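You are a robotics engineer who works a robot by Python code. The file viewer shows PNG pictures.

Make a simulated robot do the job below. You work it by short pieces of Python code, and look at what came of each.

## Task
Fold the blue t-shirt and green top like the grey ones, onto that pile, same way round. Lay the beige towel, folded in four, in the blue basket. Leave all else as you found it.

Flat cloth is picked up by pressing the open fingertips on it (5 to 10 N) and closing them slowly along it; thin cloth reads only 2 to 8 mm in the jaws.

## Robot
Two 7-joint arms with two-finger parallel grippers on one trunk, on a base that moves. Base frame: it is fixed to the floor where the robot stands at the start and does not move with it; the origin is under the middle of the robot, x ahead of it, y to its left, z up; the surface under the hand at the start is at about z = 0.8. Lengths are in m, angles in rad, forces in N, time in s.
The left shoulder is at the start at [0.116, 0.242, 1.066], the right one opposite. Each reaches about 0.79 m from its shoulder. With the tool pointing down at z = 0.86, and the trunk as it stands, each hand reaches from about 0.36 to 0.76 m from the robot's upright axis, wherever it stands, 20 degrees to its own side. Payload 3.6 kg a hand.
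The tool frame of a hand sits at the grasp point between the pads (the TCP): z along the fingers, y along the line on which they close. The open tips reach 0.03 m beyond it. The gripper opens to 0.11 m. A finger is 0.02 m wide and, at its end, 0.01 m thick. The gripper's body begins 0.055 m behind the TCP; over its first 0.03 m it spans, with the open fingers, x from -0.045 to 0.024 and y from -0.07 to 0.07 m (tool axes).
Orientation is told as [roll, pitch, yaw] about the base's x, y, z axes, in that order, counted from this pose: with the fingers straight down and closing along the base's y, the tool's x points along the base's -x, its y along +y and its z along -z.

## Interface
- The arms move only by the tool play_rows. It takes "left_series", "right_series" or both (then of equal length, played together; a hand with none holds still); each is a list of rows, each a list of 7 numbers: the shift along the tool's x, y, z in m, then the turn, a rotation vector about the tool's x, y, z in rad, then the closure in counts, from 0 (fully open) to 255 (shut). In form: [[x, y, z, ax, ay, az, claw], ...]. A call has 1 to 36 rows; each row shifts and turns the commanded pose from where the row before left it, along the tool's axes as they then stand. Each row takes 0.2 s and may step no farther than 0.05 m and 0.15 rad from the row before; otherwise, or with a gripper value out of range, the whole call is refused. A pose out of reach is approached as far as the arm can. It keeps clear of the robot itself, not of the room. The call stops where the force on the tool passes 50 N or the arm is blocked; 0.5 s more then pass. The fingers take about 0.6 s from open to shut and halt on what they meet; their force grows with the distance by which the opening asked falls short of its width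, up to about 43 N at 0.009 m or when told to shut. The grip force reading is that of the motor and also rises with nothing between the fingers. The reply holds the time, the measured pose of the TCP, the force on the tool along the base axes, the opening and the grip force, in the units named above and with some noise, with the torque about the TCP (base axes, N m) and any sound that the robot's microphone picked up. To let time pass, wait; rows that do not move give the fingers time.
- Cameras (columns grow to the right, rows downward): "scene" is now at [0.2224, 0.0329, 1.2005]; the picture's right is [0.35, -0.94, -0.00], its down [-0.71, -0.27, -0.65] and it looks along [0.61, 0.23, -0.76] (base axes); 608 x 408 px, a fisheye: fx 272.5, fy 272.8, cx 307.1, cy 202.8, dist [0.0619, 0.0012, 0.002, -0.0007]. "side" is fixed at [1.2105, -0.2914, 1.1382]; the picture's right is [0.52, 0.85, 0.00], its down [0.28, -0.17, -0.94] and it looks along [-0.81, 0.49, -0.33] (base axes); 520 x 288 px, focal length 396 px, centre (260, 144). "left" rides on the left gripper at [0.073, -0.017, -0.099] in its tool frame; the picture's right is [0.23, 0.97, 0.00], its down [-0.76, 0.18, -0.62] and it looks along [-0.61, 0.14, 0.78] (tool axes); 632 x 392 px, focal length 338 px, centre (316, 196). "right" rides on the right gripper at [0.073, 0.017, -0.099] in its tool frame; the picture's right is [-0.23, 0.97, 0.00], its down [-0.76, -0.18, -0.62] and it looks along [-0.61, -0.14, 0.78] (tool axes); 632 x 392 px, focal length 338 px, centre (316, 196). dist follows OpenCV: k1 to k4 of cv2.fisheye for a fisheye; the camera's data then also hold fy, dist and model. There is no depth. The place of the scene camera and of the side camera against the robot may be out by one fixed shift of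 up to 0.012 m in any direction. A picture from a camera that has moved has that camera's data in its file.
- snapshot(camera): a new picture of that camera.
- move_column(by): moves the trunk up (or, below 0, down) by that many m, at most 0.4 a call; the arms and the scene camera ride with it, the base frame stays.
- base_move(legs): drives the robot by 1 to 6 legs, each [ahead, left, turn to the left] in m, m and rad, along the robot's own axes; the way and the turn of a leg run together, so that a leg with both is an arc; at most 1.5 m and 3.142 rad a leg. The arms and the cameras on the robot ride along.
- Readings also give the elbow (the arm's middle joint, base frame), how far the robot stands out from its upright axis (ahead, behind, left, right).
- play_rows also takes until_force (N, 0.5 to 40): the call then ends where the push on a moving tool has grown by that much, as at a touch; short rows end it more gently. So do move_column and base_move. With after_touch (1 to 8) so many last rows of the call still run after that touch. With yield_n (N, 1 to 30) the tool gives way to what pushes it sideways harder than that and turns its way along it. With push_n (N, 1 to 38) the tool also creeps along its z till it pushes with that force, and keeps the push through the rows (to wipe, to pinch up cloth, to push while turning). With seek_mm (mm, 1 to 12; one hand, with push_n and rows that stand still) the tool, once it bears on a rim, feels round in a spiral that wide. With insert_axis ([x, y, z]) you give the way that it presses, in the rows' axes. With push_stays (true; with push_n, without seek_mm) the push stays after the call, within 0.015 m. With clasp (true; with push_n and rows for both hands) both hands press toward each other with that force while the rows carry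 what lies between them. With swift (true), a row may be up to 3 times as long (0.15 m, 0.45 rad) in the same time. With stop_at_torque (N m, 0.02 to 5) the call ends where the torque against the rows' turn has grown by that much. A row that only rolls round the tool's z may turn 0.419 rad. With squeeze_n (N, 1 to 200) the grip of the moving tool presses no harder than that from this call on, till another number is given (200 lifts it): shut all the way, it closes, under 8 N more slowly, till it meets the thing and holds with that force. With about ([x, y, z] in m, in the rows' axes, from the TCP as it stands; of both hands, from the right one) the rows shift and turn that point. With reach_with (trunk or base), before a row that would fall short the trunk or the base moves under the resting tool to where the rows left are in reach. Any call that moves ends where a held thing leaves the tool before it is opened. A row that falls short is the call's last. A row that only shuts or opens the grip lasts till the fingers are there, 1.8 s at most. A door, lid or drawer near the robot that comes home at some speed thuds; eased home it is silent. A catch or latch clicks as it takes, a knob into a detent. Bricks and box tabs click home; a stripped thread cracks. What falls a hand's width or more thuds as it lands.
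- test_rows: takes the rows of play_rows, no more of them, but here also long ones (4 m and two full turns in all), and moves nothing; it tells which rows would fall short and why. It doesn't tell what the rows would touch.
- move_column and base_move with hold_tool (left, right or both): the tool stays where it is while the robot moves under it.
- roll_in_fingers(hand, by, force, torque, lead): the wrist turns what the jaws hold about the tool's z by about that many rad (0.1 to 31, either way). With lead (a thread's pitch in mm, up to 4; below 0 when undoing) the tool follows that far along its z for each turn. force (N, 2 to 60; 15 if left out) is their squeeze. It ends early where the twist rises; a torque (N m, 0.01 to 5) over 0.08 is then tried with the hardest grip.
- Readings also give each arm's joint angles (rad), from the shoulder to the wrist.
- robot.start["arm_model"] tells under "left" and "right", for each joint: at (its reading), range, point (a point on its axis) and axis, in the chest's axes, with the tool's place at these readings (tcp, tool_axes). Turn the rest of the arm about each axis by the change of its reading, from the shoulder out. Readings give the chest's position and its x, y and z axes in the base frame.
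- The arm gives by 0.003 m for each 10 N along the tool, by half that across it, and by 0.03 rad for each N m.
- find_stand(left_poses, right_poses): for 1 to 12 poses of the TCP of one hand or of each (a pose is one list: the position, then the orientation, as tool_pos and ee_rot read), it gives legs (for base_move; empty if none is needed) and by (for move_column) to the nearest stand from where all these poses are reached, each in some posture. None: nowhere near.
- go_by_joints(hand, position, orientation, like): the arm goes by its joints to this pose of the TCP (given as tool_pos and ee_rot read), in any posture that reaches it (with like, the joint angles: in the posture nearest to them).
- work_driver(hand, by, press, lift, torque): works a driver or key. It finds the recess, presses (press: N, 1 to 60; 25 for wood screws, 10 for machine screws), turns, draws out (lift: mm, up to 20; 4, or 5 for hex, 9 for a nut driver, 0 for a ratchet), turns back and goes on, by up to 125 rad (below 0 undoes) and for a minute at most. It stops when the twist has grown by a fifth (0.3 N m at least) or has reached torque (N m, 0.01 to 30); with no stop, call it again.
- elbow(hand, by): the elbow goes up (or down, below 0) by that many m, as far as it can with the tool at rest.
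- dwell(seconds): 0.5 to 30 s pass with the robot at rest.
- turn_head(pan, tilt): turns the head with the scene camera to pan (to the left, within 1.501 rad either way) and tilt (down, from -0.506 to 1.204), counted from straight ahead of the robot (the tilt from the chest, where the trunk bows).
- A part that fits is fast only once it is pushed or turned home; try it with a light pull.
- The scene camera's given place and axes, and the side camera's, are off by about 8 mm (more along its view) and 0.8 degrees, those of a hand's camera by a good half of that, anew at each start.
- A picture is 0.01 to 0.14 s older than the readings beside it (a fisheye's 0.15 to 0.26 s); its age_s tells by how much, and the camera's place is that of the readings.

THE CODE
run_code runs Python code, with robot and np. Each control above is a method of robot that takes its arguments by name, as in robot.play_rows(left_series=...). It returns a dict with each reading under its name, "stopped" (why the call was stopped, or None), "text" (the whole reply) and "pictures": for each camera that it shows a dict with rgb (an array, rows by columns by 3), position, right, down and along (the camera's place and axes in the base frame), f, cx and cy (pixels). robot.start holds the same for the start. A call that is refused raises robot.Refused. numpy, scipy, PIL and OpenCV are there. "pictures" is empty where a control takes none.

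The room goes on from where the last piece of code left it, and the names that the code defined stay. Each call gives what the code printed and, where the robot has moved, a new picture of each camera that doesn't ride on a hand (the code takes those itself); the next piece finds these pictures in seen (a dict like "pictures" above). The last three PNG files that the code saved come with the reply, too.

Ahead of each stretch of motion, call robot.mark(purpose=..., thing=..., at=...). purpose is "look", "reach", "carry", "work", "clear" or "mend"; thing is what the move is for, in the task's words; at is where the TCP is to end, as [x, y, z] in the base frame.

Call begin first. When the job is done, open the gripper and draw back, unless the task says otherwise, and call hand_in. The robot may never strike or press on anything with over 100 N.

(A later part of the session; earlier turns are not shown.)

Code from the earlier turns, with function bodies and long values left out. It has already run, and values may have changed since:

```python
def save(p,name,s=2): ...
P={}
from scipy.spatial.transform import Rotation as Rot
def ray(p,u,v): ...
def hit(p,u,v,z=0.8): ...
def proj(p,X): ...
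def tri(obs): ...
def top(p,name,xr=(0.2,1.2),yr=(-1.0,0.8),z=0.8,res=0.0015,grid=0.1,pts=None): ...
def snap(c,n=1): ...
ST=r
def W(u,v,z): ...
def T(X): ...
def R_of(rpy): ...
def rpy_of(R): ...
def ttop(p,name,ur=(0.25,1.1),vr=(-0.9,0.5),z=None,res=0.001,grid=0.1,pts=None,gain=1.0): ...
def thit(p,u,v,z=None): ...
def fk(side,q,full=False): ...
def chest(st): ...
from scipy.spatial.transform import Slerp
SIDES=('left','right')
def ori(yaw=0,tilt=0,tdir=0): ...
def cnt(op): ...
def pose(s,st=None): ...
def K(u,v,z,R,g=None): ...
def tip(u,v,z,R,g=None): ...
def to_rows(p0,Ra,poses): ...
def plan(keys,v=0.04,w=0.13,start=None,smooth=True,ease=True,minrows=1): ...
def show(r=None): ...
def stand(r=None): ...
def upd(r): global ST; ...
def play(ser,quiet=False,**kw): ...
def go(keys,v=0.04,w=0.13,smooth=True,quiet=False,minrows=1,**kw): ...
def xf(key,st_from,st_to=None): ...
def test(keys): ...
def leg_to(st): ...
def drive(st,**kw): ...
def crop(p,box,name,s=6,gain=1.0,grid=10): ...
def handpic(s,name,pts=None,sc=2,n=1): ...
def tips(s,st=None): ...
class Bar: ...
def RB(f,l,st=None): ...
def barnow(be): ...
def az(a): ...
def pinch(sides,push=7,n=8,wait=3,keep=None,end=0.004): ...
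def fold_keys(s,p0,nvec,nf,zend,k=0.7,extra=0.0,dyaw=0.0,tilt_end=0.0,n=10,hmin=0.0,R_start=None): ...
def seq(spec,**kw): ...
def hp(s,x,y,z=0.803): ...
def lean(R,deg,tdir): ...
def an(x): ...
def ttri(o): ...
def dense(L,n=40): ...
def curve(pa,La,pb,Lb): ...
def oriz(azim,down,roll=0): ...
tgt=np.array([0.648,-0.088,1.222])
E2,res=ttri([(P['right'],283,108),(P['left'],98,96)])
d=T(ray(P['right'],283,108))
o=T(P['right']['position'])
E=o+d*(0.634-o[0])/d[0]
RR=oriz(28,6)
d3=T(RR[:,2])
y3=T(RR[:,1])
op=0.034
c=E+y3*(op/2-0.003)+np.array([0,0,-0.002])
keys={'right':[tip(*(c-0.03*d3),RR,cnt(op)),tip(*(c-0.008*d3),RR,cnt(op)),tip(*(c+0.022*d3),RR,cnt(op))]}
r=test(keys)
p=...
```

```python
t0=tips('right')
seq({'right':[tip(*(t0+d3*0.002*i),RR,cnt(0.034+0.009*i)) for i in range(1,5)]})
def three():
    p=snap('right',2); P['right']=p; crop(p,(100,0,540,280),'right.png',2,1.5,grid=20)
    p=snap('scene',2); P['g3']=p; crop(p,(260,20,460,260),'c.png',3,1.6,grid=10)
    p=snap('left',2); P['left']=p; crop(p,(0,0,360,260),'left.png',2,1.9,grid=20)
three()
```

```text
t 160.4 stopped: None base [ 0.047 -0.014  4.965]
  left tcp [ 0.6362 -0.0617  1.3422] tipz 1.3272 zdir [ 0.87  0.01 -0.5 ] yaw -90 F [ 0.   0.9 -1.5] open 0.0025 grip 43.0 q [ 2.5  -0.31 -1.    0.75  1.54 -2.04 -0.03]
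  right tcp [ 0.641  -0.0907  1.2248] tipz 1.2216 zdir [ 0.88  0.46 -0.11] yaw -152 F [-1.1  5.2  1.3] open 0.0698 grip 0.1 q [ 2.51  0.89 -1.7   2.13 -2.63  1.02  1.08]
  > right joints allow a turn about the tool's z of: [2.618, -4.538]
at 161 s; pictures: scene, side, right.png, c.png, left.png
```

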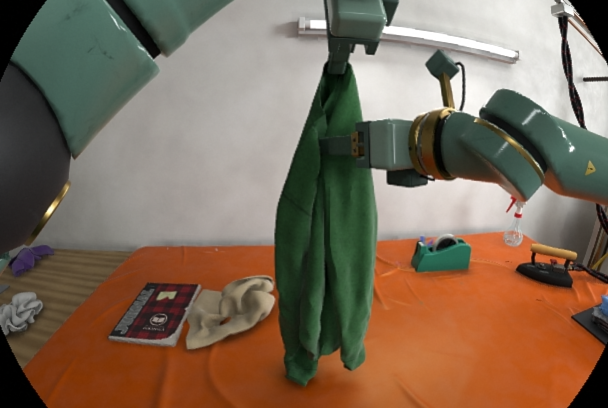

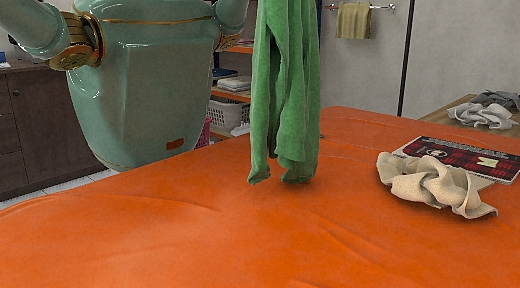

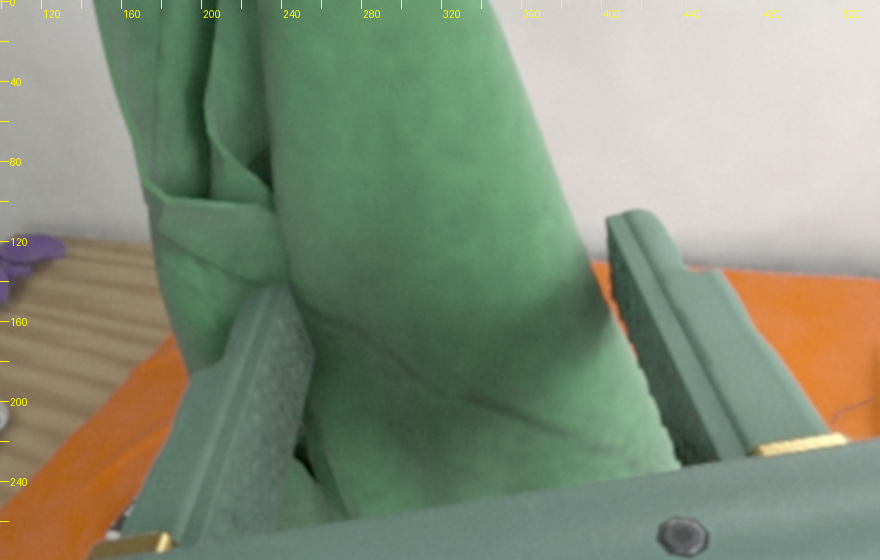

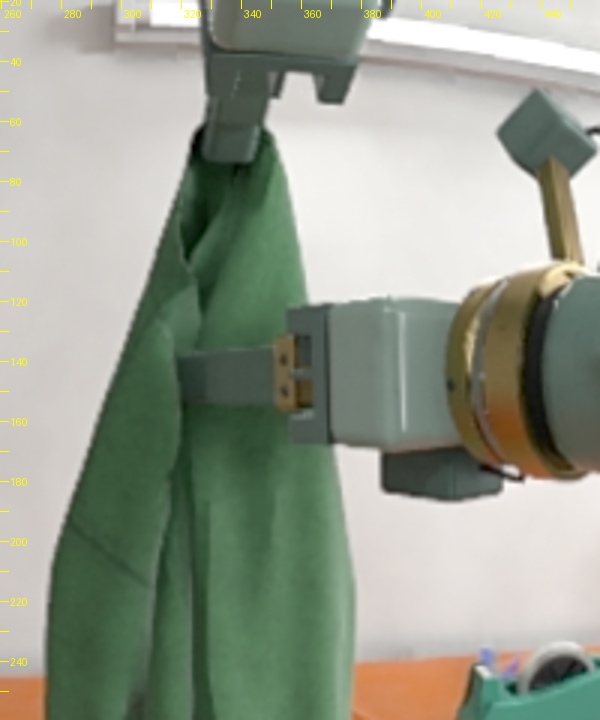

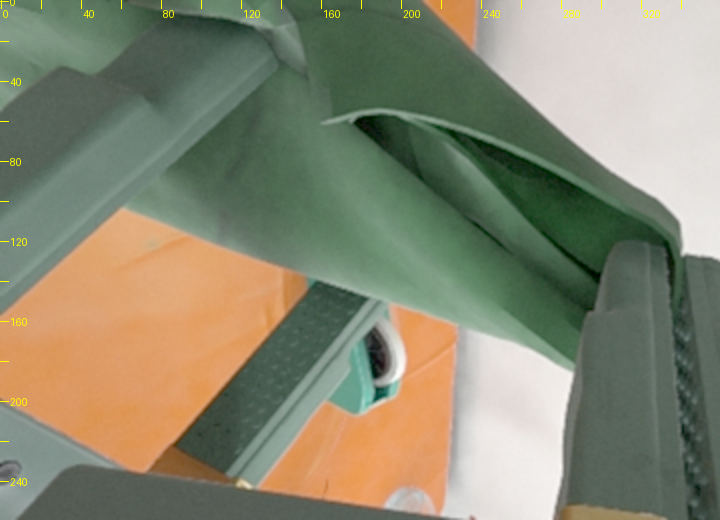

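```python
t0=tips('right'); n=7
seq({'right':[tip(*(t0+d3*0.006*i/n-y3*0.028*i/n),RR,cnt(0.07*(1-i/n))) for i in range(1,n+1)]+[tip(*(t0+d3*0.006-y3*0.028),RR,255)]})
three()
```

```text
t 164.4 stopped: None base [ 0.047 -0.014  4.965]
  left tcp [ 0.6361 -0.0615  1.342 ] tipz 1.3269 zdir [ 0.86  0.01 -0.5 ] yaw -90 F [-0.1  1.7 -2.7] open 0.0025 grip 43.2 q [ 2.5  -0.31 -1.    0.75  1.54 -2.05 -0.04]
  right tcp [ 0.6336 -0.0626  1.2241] tipz 1.2210 zdir [ 0.88  0.47 -0.1 ] yaw -152 F [-0.7  4.2  2.6] open 0.006 grip 26.6 q [ 2.52  0.8  -1.72  2.13 -2.68  1.08  1.13]
  > right joints allow a turn about the tool's z of: [2.443, -4.538]
at 165 s; pictures: scene, side, right.png, c.png, left.png
```

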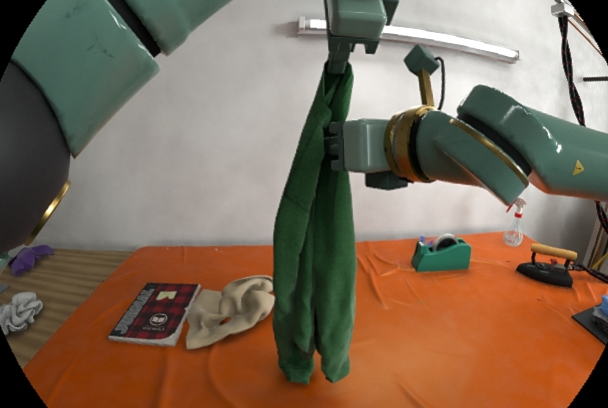

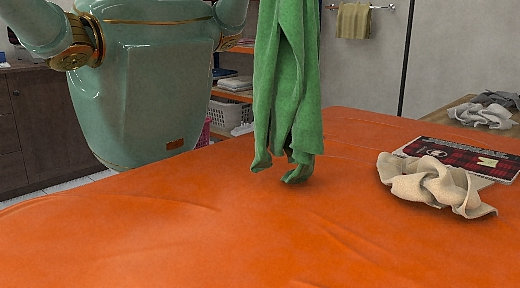

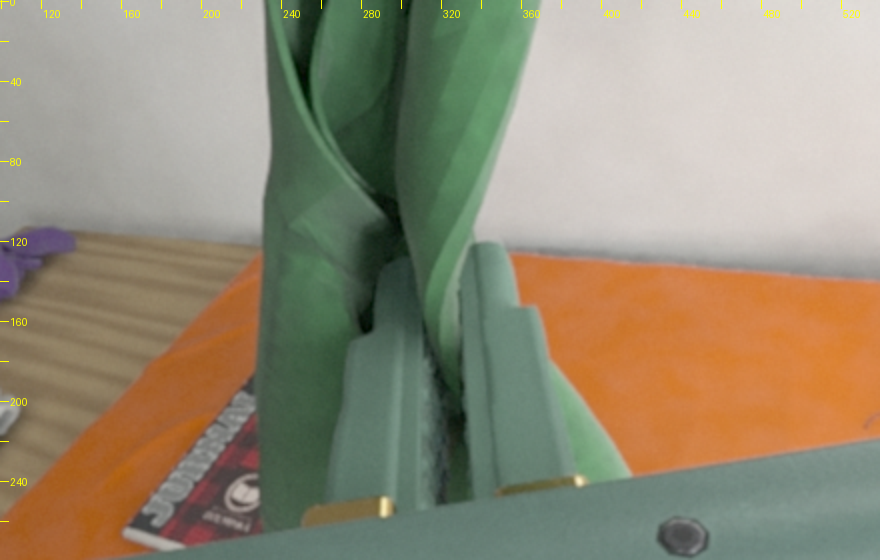

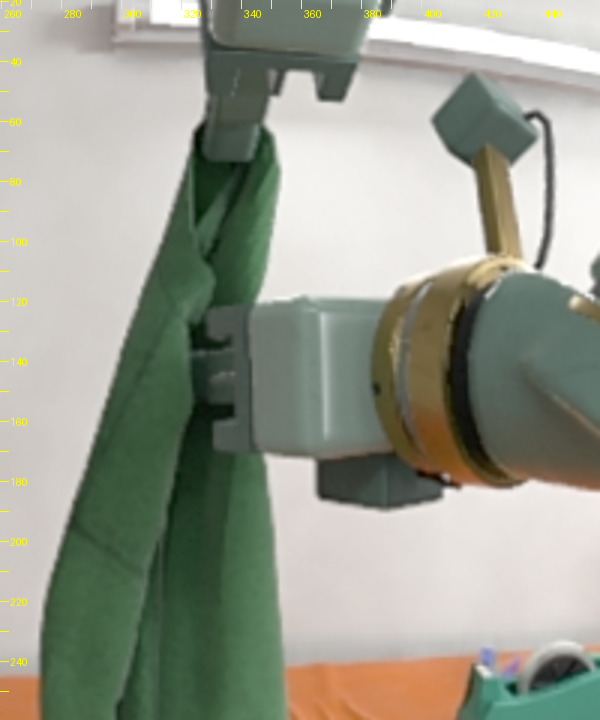

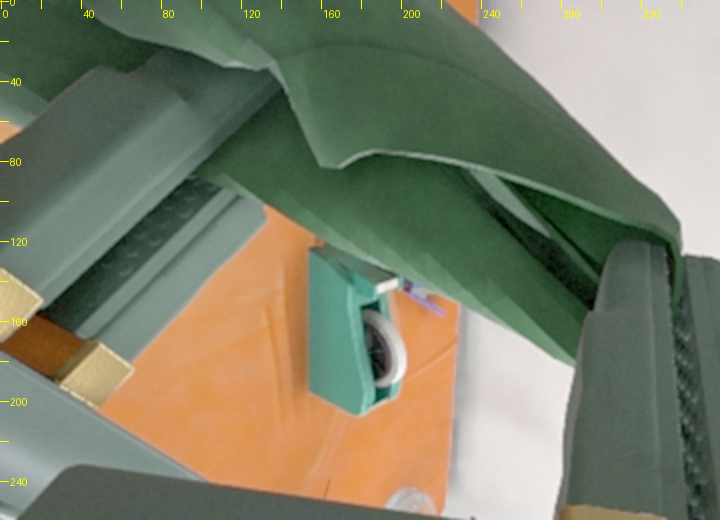

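```python
RLc=pose('left')[1]; zl=T(RLc[:,2]); tr=tips('right')
def slerp(A,B,f): return Slerp([0,1],Rot.from_matrix([A,B]))(f).as_matrix()
RRf=lean(ori(-90),62,10)
keys={'left':[tip(0.662,-0.02,1.312,RLc,255),tip(0.662,0.012,1.275,RLc,255)],
      'right':[tip(0.66,-0.06,1.226,slerp(RR,RRf,0.08),255),tip(0.66,-0.075,1.235,slerp(RR,RRf,0.2),255)]}
k2={'left':[tip(*(np.array([0.662,0.016,1.272])-0.012*zl),RLc,cnt(0.035)),tip(*(np.array([0.662,0.04,1.27])-0.06*zl),RLc,cnt(0.05)),tip(0.60,0.16,1.20,lean(ori(-90),60,-25),cnt(0.06))],
    'right':[tip(0.66,-0.078,1.237,slerp(RR,RRf,0.22),255),tip(0.66,-0.10,1.255,slerp(RR,RRf,0.4),255),tip(0.66,-0.17,1.36,RRf,255)]}
r=test({s:keys[s]+k2[s] for s in SIDES})
if 'every' in r['text']:
    robot.mark(purpose="work", thing="green top", at=list(map(float,k2['right'][-1][0])))
    go(keys,v=0.025,quiet=True)
    seq({'left':[tip(0.662,0.013,1.274,RLc,cnt(0.02)),tip(*(np.array([0.662,0.014,1.273])-0.003*zl),RLc,cnt(0.032))]},quiet=True)
    go(k2,v=0.03,w=0.11)
    p=snap('scene',3); P['g4']=p; crop(p,(240,20,520,400),'c.png',3,1.6,grid=20)
    q=snap('side',3); P['g4s']=q; crop(q,(120,0,360,240),'c2.png',4,1.3)
```

```text
every row is in reach
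t 171.3 stopped: None base [ 0.047 -0.014  4.965]
  left tcp [0.5764 0.1714 1.2156] tipz 1.2004 zdir [ 0.78 -0.36 -0.51] yaw -72 F [0.  0.9 0. ] open 0.0595 grip 0.1 q [ 1.86  0.61 -0.65  2.    1.9  -2.05  0.22]
  right tcp [ 0.6348 -0.1751  1.3734] tipz 1.3592 zdir [ 0.87  0.15 -0.47] yaw -101 F [-0.6  4.  -1.1] open 0.0059 grip 26.3 q [ 2.75  0.66 -1.5   1.44 -2.2   1.77 -1.2 ]
  > left joints allow a turn about the tool's z of: [3.491, -2.967]
  > right joints allow a turn about the tool's z of: [4.538, -1.745]
at 172 s; pictures: scene, side, c.png, c2.png
```

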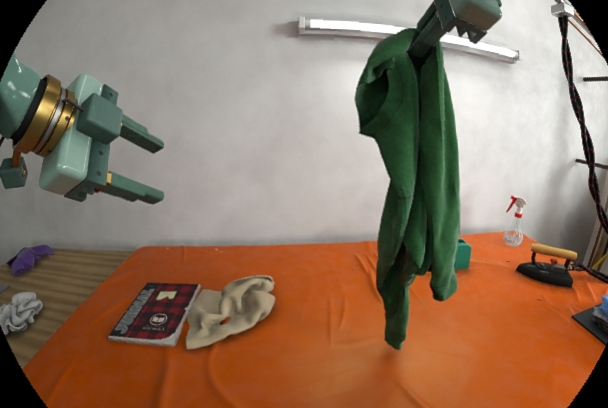

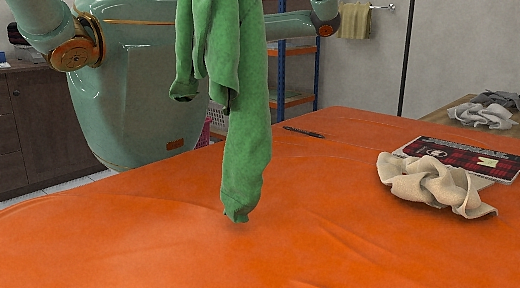

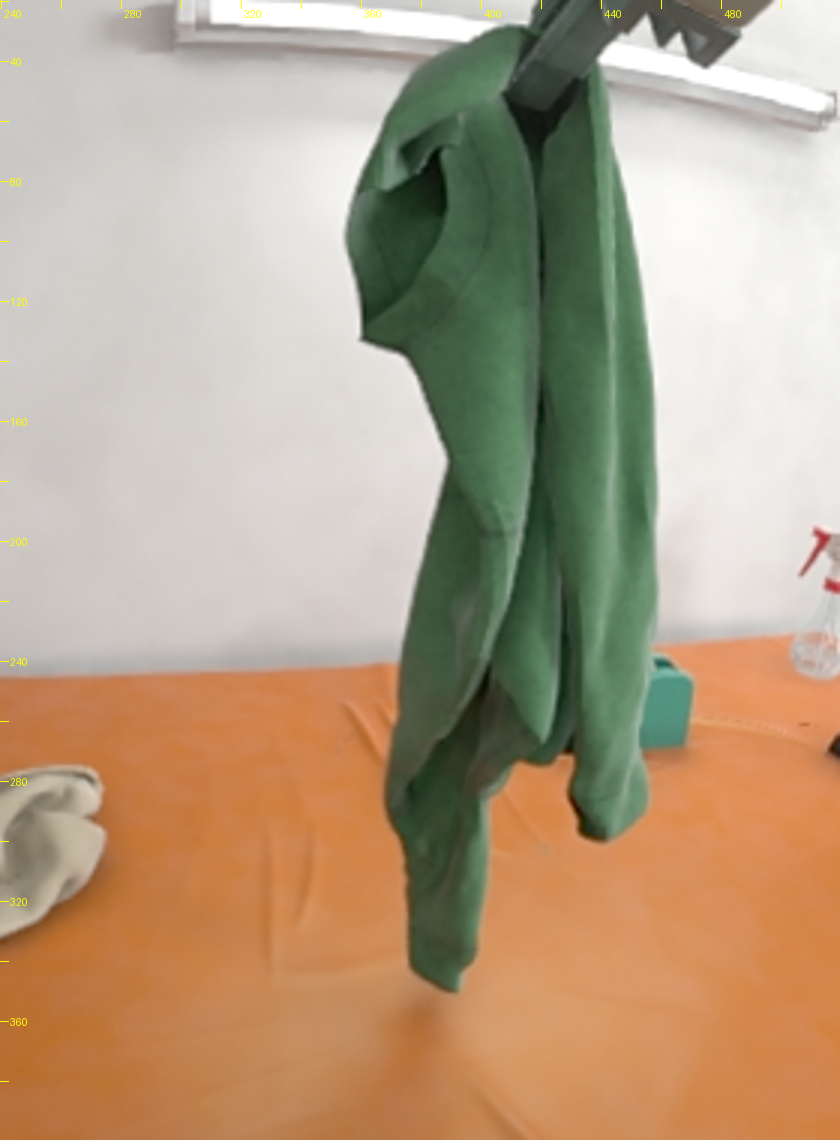

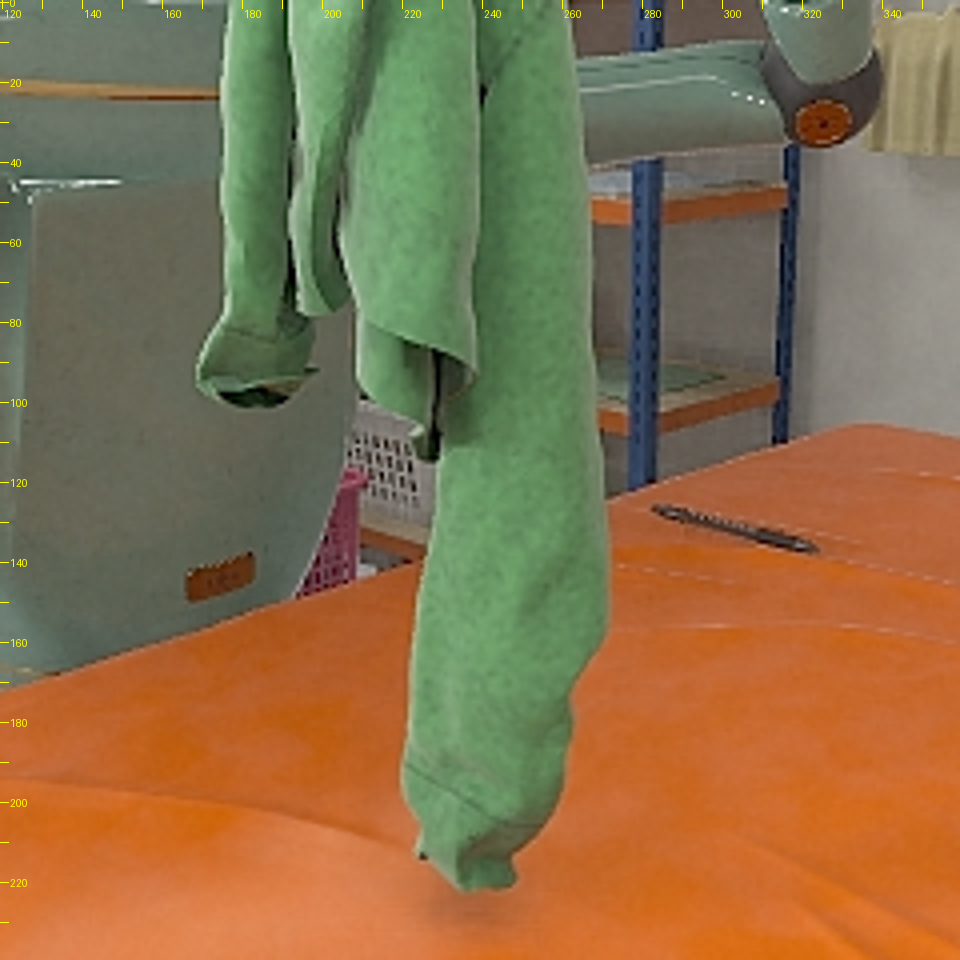

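```python
p=snap('left',3); P['left']=p; crop(p,(0,0,632,392),'left.png',2,1.6,grid=20)
p=snap('scene',6); P['g4']=p; crop(p,(340,100,460,270),'c.png',6,1.8,grid=10)
print('cuff2',ttri([(P['g4'],388,349),(P['g4s'],240,221)]),'cuff1',ttri([(P['g4'],440,299),(P['g4s'],183,100)]))
```

```text
cuff2 (array([ 0.6892, -0.1998,  0.8132]), array([0.0005, 0.0005])) cuff1 (array([ 0.6062, -0.2337,  1.0034]), array([0.002, 0.002]))
at 173 s; pictures: left.png, c.png
```

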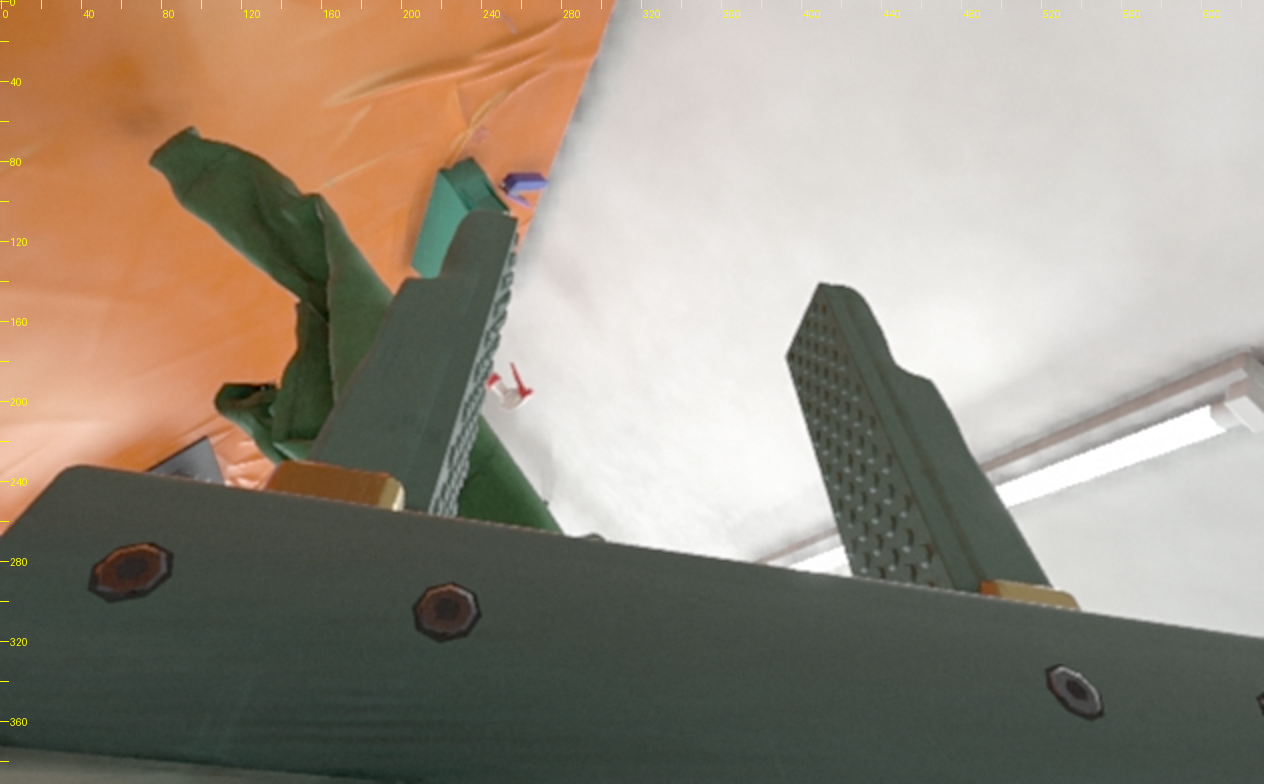

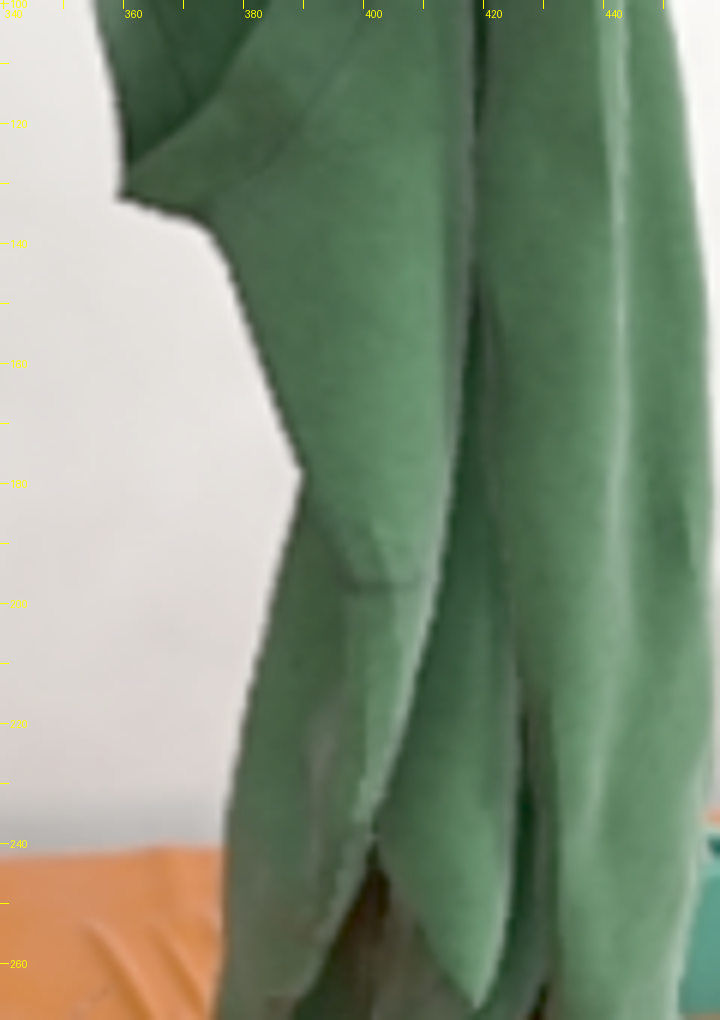

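```python
def onray(p,uv,u):
    d=T(ray(p,*uv)); o=T(p['position']); return o+d*(u-o[0])/d[0]
E=onray(P['g4'],(403,197),0.62); print(E)
RL=oriz(-32,10,180); d3=T(RL[:,2])
keys={'left':[tip(0.56,0.02,1.17,slerp(pose('left')[1],RL,0.6),cnt(0.055)),tip(*(E-0.085*d3),RL,cnt(0.05))]}
r=test({'left':keys['left']+[tip(*(E+0.03*d3),RL)]})
if 'every' in r['text']:
    robot.mark(purpose="reach", thing="green top", at=list(map(float,W(*E))))
    go(keys,v=0.035,w=0.12)
    p=snap('left',3); P['left']=p; crop(p,(0,0,632,392),'left.png',2,1.6,grid=20)
    p=snap('scene',4); P['g5']=p; crop(p,(300,100,460,270),'c.png',5,1.8,grid=10)
```

```text
[ 0.62   -0.15    1.1656]
every row is in reach
t 175.7 stopped: None base [ 0.047 -0.014  4.965]
  left tcp [ 0.5237 -0.0907  1.187 ] tipz 1.1819 zdir [ 0.84 -0.52 -0.17] yaw -32 F [ 0.2  1.3 -0.3] open 0.0504 grip 0.1 q [ 1.79 -0.03 -0.98  2.08  1.08 -1.97  1.68]
  right tcp [ 0.6351 -0.1748  1.3732] tipz 1.3590 zdir [ 0.87  0.15 -0.47] yaw -101 F [-0.2  3.9 -1.1] open 0.0059 grip 26.6 q [ 2.75  0.66 -1.5   1.44 -2.2   1.77 -1.2 ]
  > left joints allow a turn about the tool's z of: [5.411, -1.745]
at 176 s; pictures: scene, side, left.png, c.png
```

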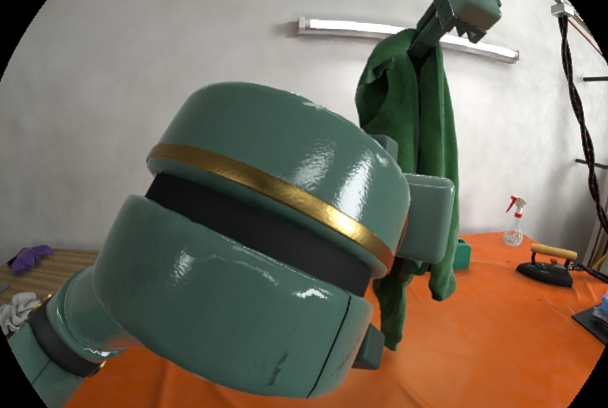

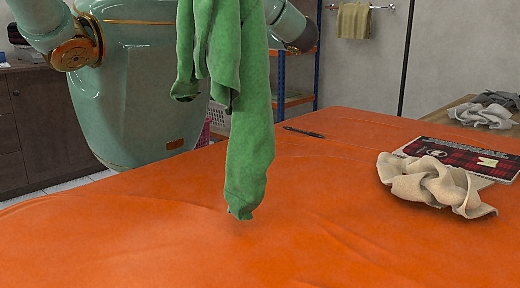

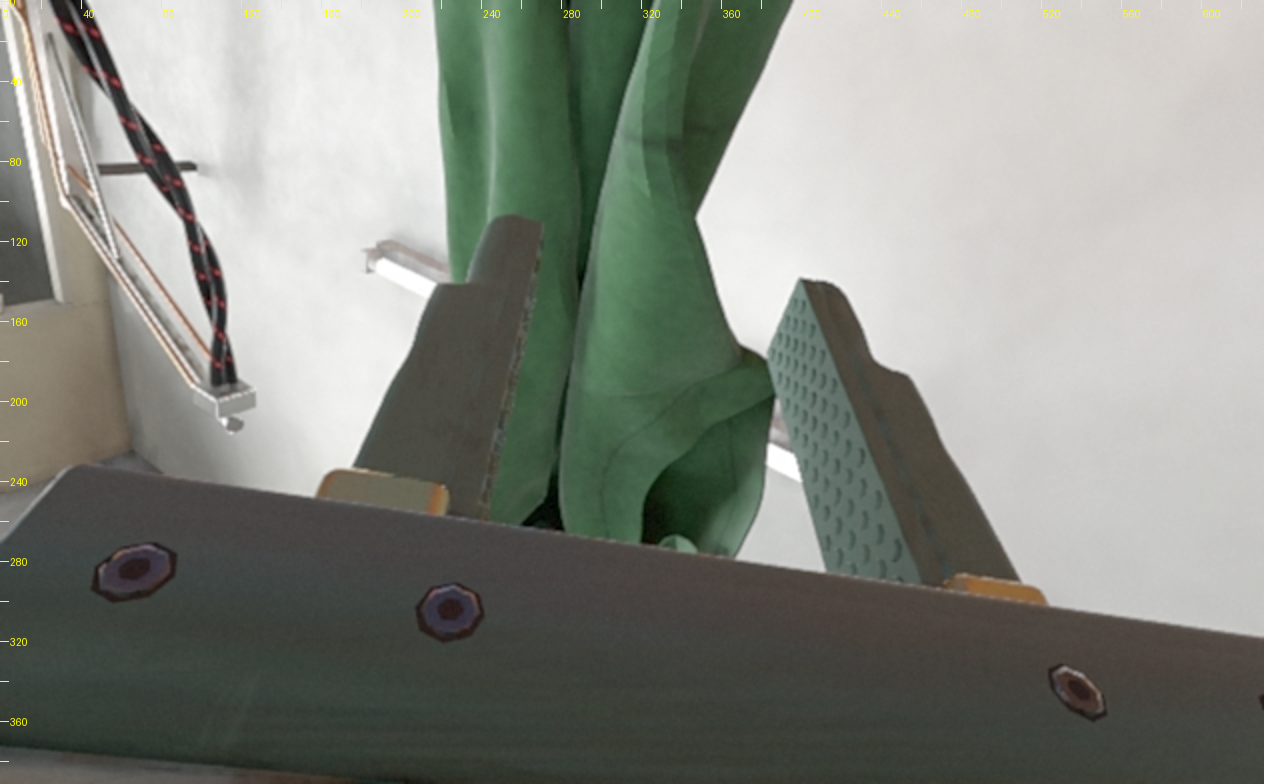

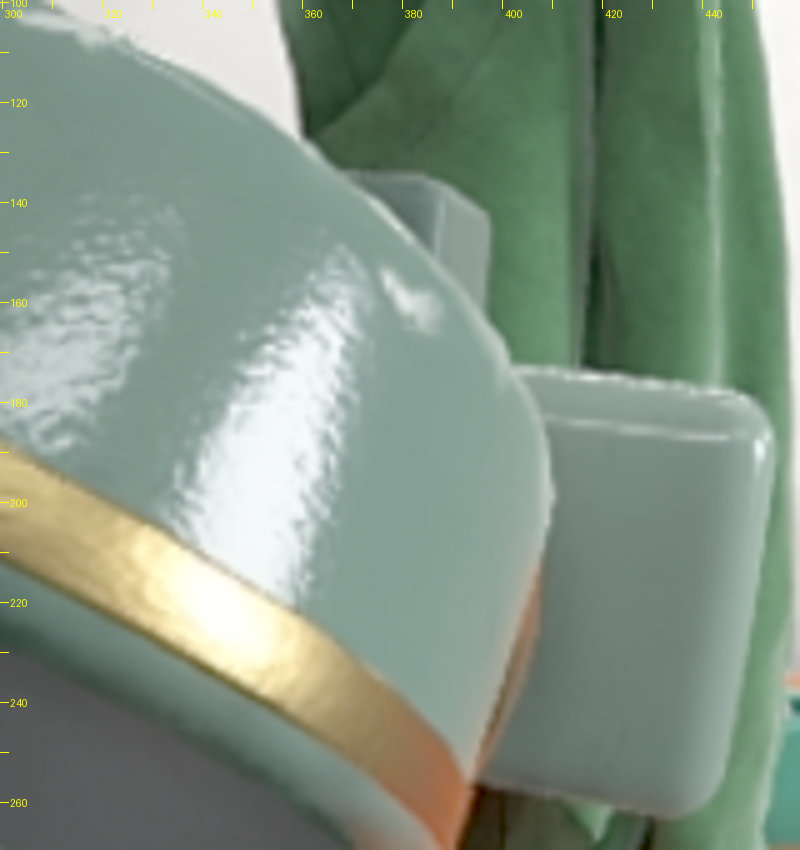

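```python
E,res=ttri([(P['left'],324,70),(P['g4'],402,197)]); print(E,res)
d=T(ray(P['left'],326,70)); o=T(P['left']['position']); E=o+d*((E-o)@d); print(E,(E-tips('left'))@d3)
RL=oriz(-24,10,180); d3=T(RL[:,2]); y3=T(RL[:,1]); print(y3)
keys={'left':[tip(*(E-0.02*d3),RL,cnt(0.05)),tip(*(E+0.024*d3),RL,cnt(0.05))]}
r=test(keys)
go(keys,v=0.016,w=0.06)
p=snap('left',3); P['left']=p; crop(p,(100,0,540,280),'left.png',3,1.6,grid=20);
```

```text
[ 0.6309 -0.1531  1.1625] [0.0003 0.0003]
[ 0.6316 -0.1516  1.1622] 0.09620191303021078
[ 0.4067  0.9135 -0.    ]
every row is in reach
t 178.3 stopped: None base [ 0.047 -0.014  4.965]
  left tcp [ 0.6265 -0.1496  1.1634] tipz 1.1582 zdir [ 0.9  -0.41 -0.17] yaw -24 F [ 0.3  1.3 -0.3] open 0.0504 grip 0.1 q [ 1.83 -0.17 -1.13  1.6   0.79 -1.63  1.55]
  right tcp [ 0.6349 -0.1751  1.3734] tipz 1.3592 zdir [ 0.87  0.15 -0.47] yaw -101 F [-0.3  3.7 -1.1] open 0.0059 grip 25.7 q [ 2.75  0.66 -1.5   1.44 -2.19  1.77 -1.2 ]
  > left joints allow a turn about the tool's z of: [5.411, -1.745]
at 178 s; pictures: scene, side, left.png
```

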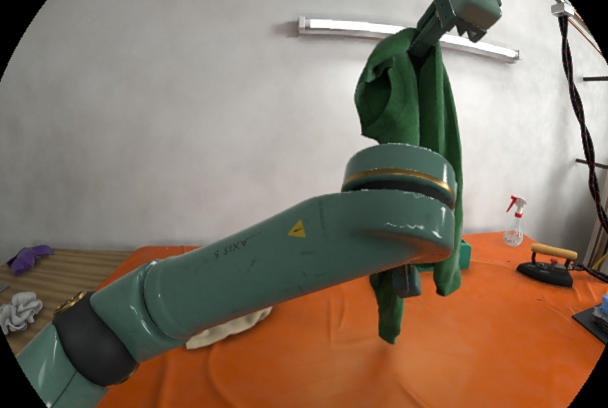

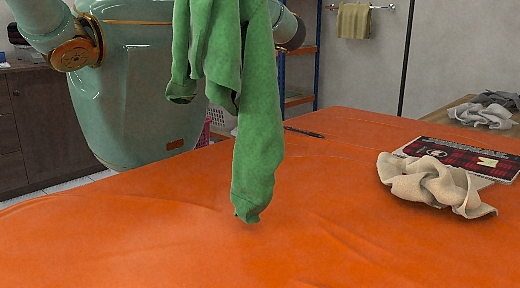

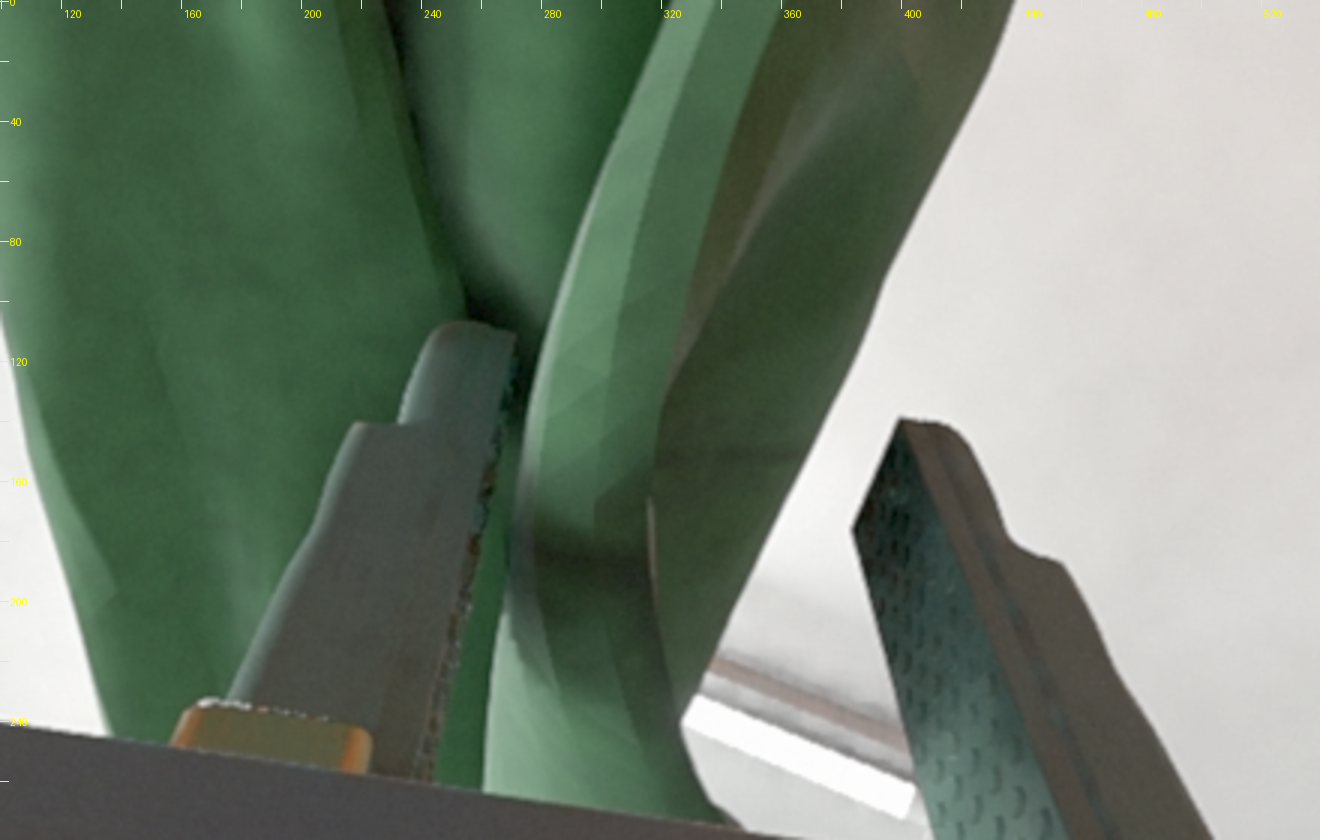

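```python
t0=tips('left'); n=5
seq({'left':[tip(*(t0+d3*0.002*i/n-y3*0.004*i/n),RL,cnt(0.05*(1-i/n))) for i in range(1,n+1)]+[tip(*(t0+d3*0.002-y3*0.004),RL,255)]})
p=snap('left',2); P['left']=p; crop(p,(100,0,540,280),'left.png',2,1.6,grid=20)
print(np.linalg.norm(tips('left')-tips('right')))
```

```text
t 182.6 stopped: None base [ 0.047 -0.014  4.965]
  left tcp [ 0.6259 -0.1537  1.1629] tipz 1.1579 zdir [ 0.9  -0.4  -0.17] yaw -24 F [ 0.1  1.2 -0.4] open 0.0047 grip 29.1 q [ 1.82 -0.18 -1.13  1.59  0.77 -1.64  1.56]
  right tcp [ 0.6353 -0.1752  1.3733] tipz 1.3591 zdir [ 0.87  0.15 -0.47] yaw -101 F [-0.5  3.8 -1. ] open 0.0059 grip 25.8 q [ 2.75  0.66 -1.5   1.44 -2.19  1.77 -1.21]
  > left joints allow a turn about the tool's z of: [5.411, -1.745]
0.2014471473124617
at 183 s; pictures: scene, side, left.png
```

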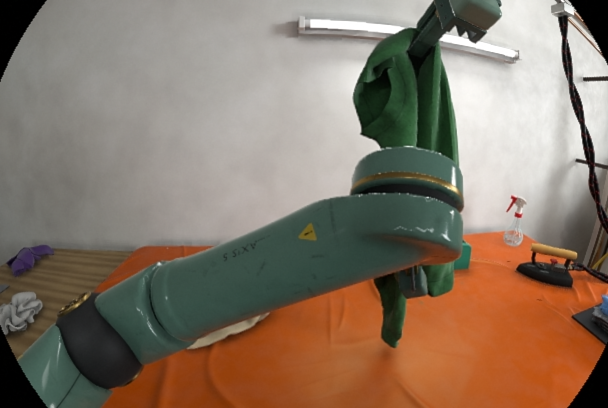

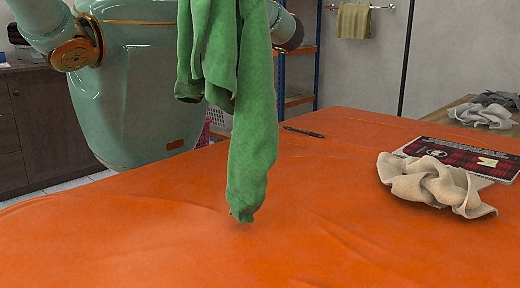

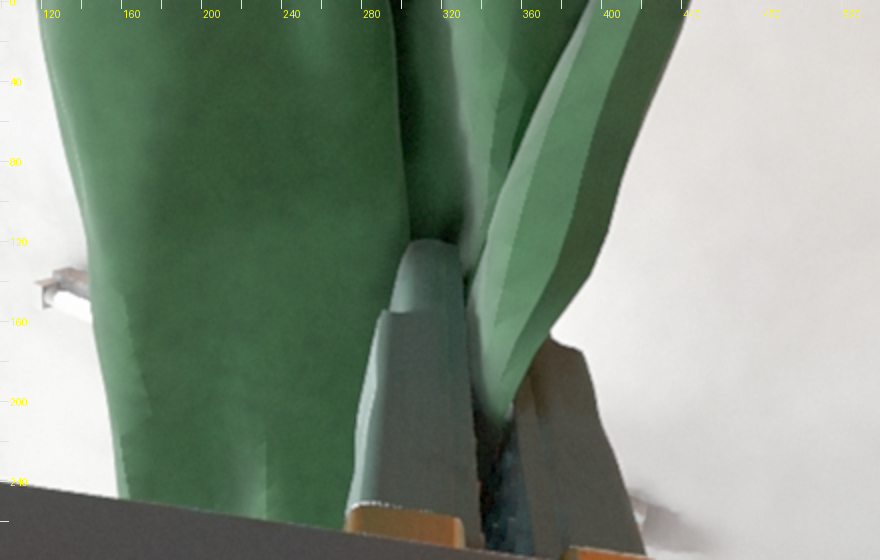

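```python
tl,tr=tips('left'),tips('right'); RLa,RRa=pose('left')[1],pose('right')[1]
RLb=lean(ori(-90),58,-8); RRb=lean(ori(-90),58,8)
c0=(tl+tr)/2; c1=np.array([0.68,-0.10,1.275]); a0=np.arctan2(tl[2]-tr[2],tl[1]-tr[1])
keys={'left':[],'right':[]}
for f in np.linspace(0,1,7)[1:]:
    a=a0*(1-f); c=c0+(c1-c0)*f; h=0.1*np.array([(tl[0]-tr[0])/0.2*(1-f),np.cos(a),np.sin(a)])
    keys['left'].append(tip(*(c+h),slerp(RLa,RLb,f),255)); keys['right'].append(tip(*(c-h),slerp(RRa,RRb,f),255))
r=test(keys)
if 'every' in r['text']:
    robot.mark(purpose="work", thing="green top", at=list(map(float,keys['left'][-1][0])))
    go(keys,v=0.028,w=0.1)
    p=snap('scene',3); P['g6']=p; crop(p,(200,20,520,400),'c.png',3,1.6,grid=20)
    q=snap('side',3); P['g6s']=q; crop(q,(120,0,400,260),'c2.png',4,1.3)
```

```text
every row is in reach
t 186.8 stopped: None base [ 0.047 -0.014  4.965]
  left tcp [0.6552 0.0034 1.2908] tipz 1.2748 zdir [ 0.84 -0.12 -0.53] yaw -83 F [ 0.4 -2.  -1.3] open 0.0046 grip 28.4 q [ 2.31  0.02 -1.05  1.22  1.65 -2.    0.1 ]
  right tcp [ 0.6548 -0.2037  1.2913] tipz 1.2756 zdir [ 0.84  0.12 -0.52] yaw -97 F [-0.6  6.7  0.3] open 0.0059 grip 26.0 q [ 2.63  0.82 -1.53  1.66 -2.23  1.71 -1.13]
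  > left joints allow a turn about the tool's z of: [2.967, -2.967]
  > right joints allow a turn about the tool's z of: [4.538, -1.92]
at 187 s; pictures: scene, side, c.png, c2.png
```

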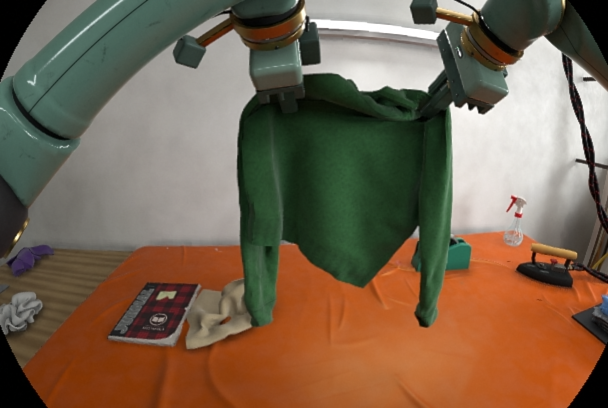

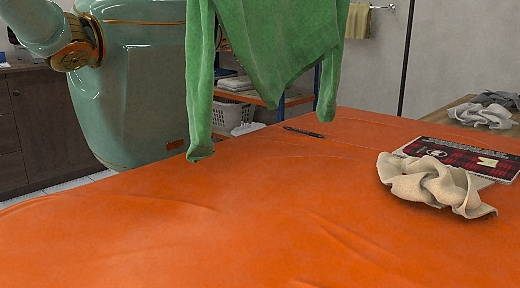

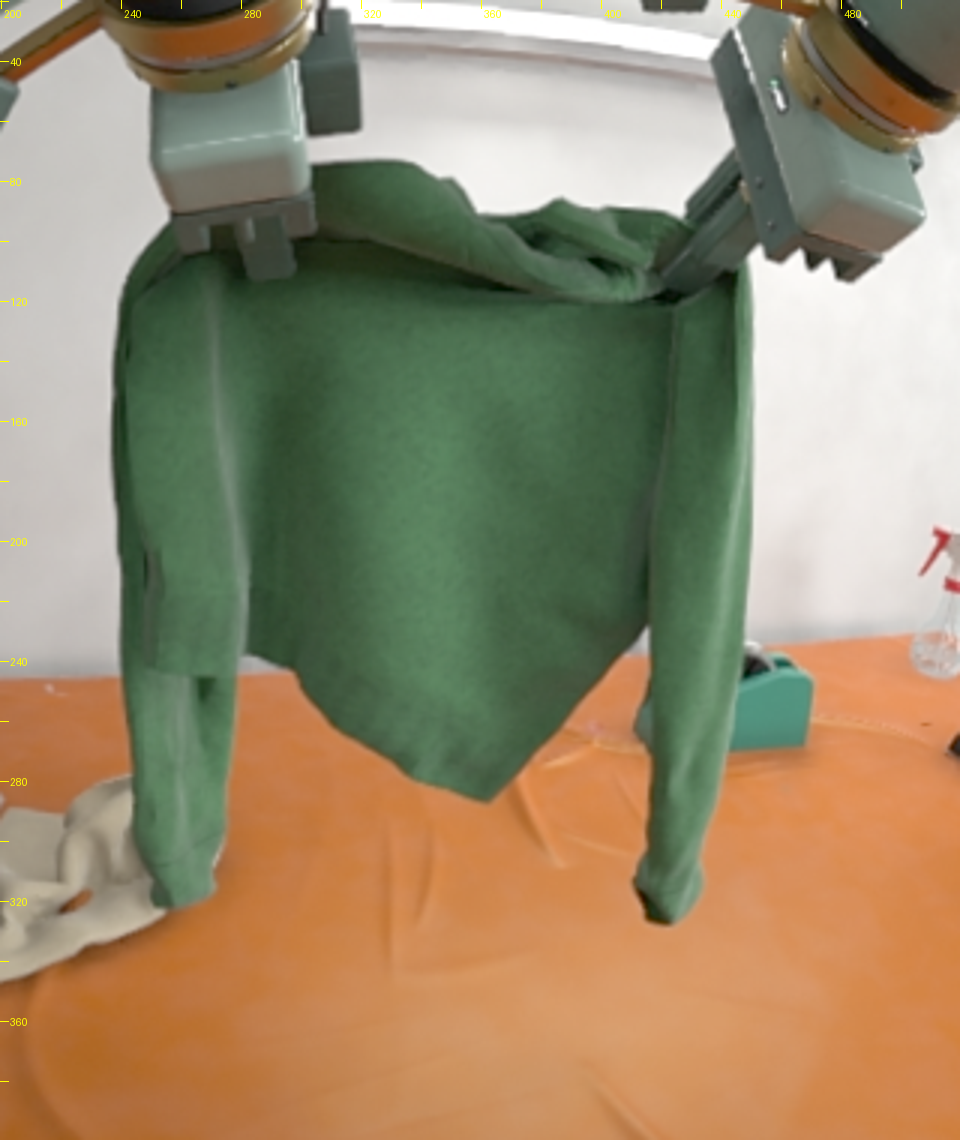

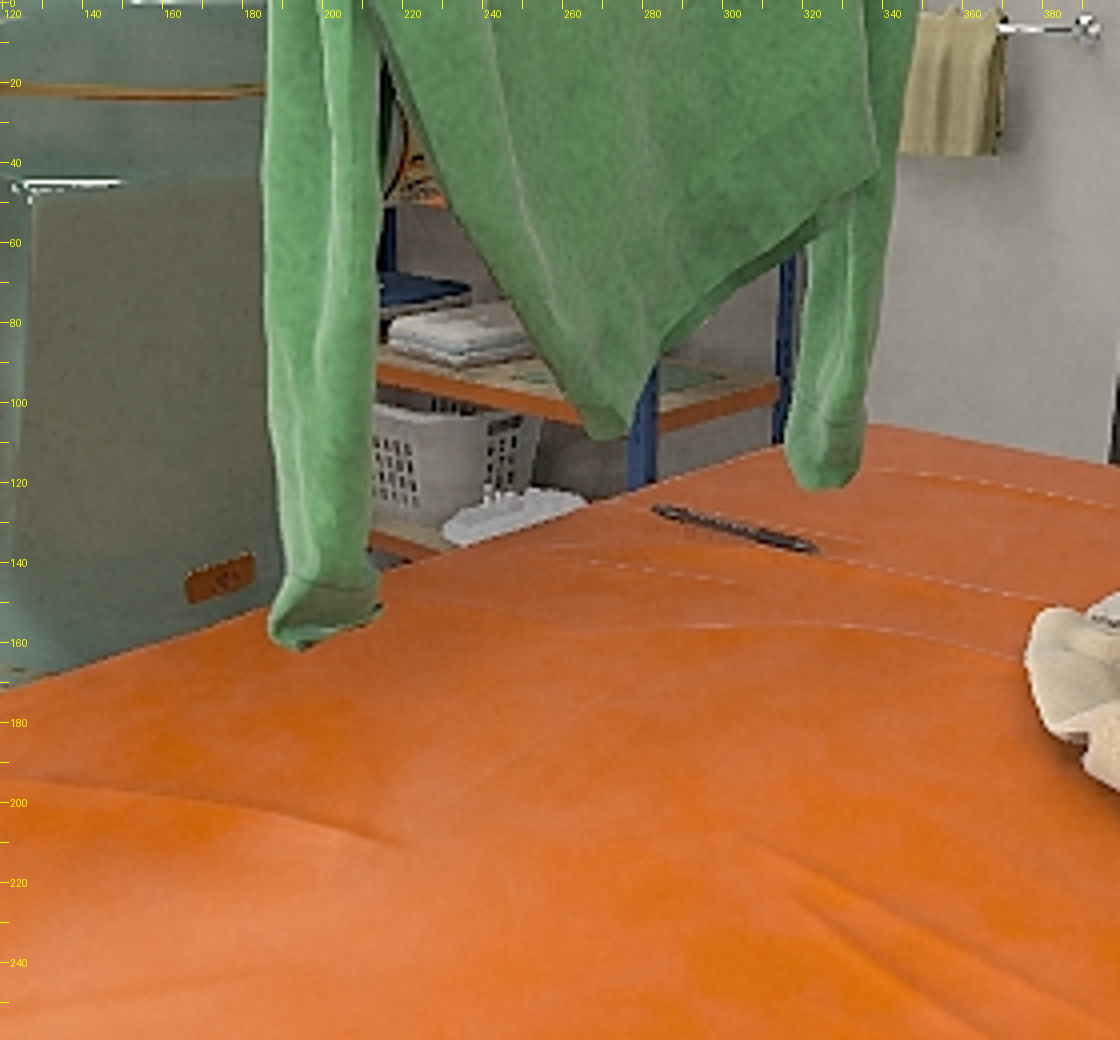

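```python
p=snap('left',3); P['left']=p; crop(p,(0,0,632,300),'left.png',2,1.8,grid=20)
p=snap('right',3); P['right']=p; crop(p,(0,0,632,300),'right.png',2,1.8,grid=20)
p=snap('scene',8); crop(p,(220,60,460,170),'c.png',6,2.0,grid=10);
```

```text
at 188 s; pictures: left.png, right.png, c.png
```

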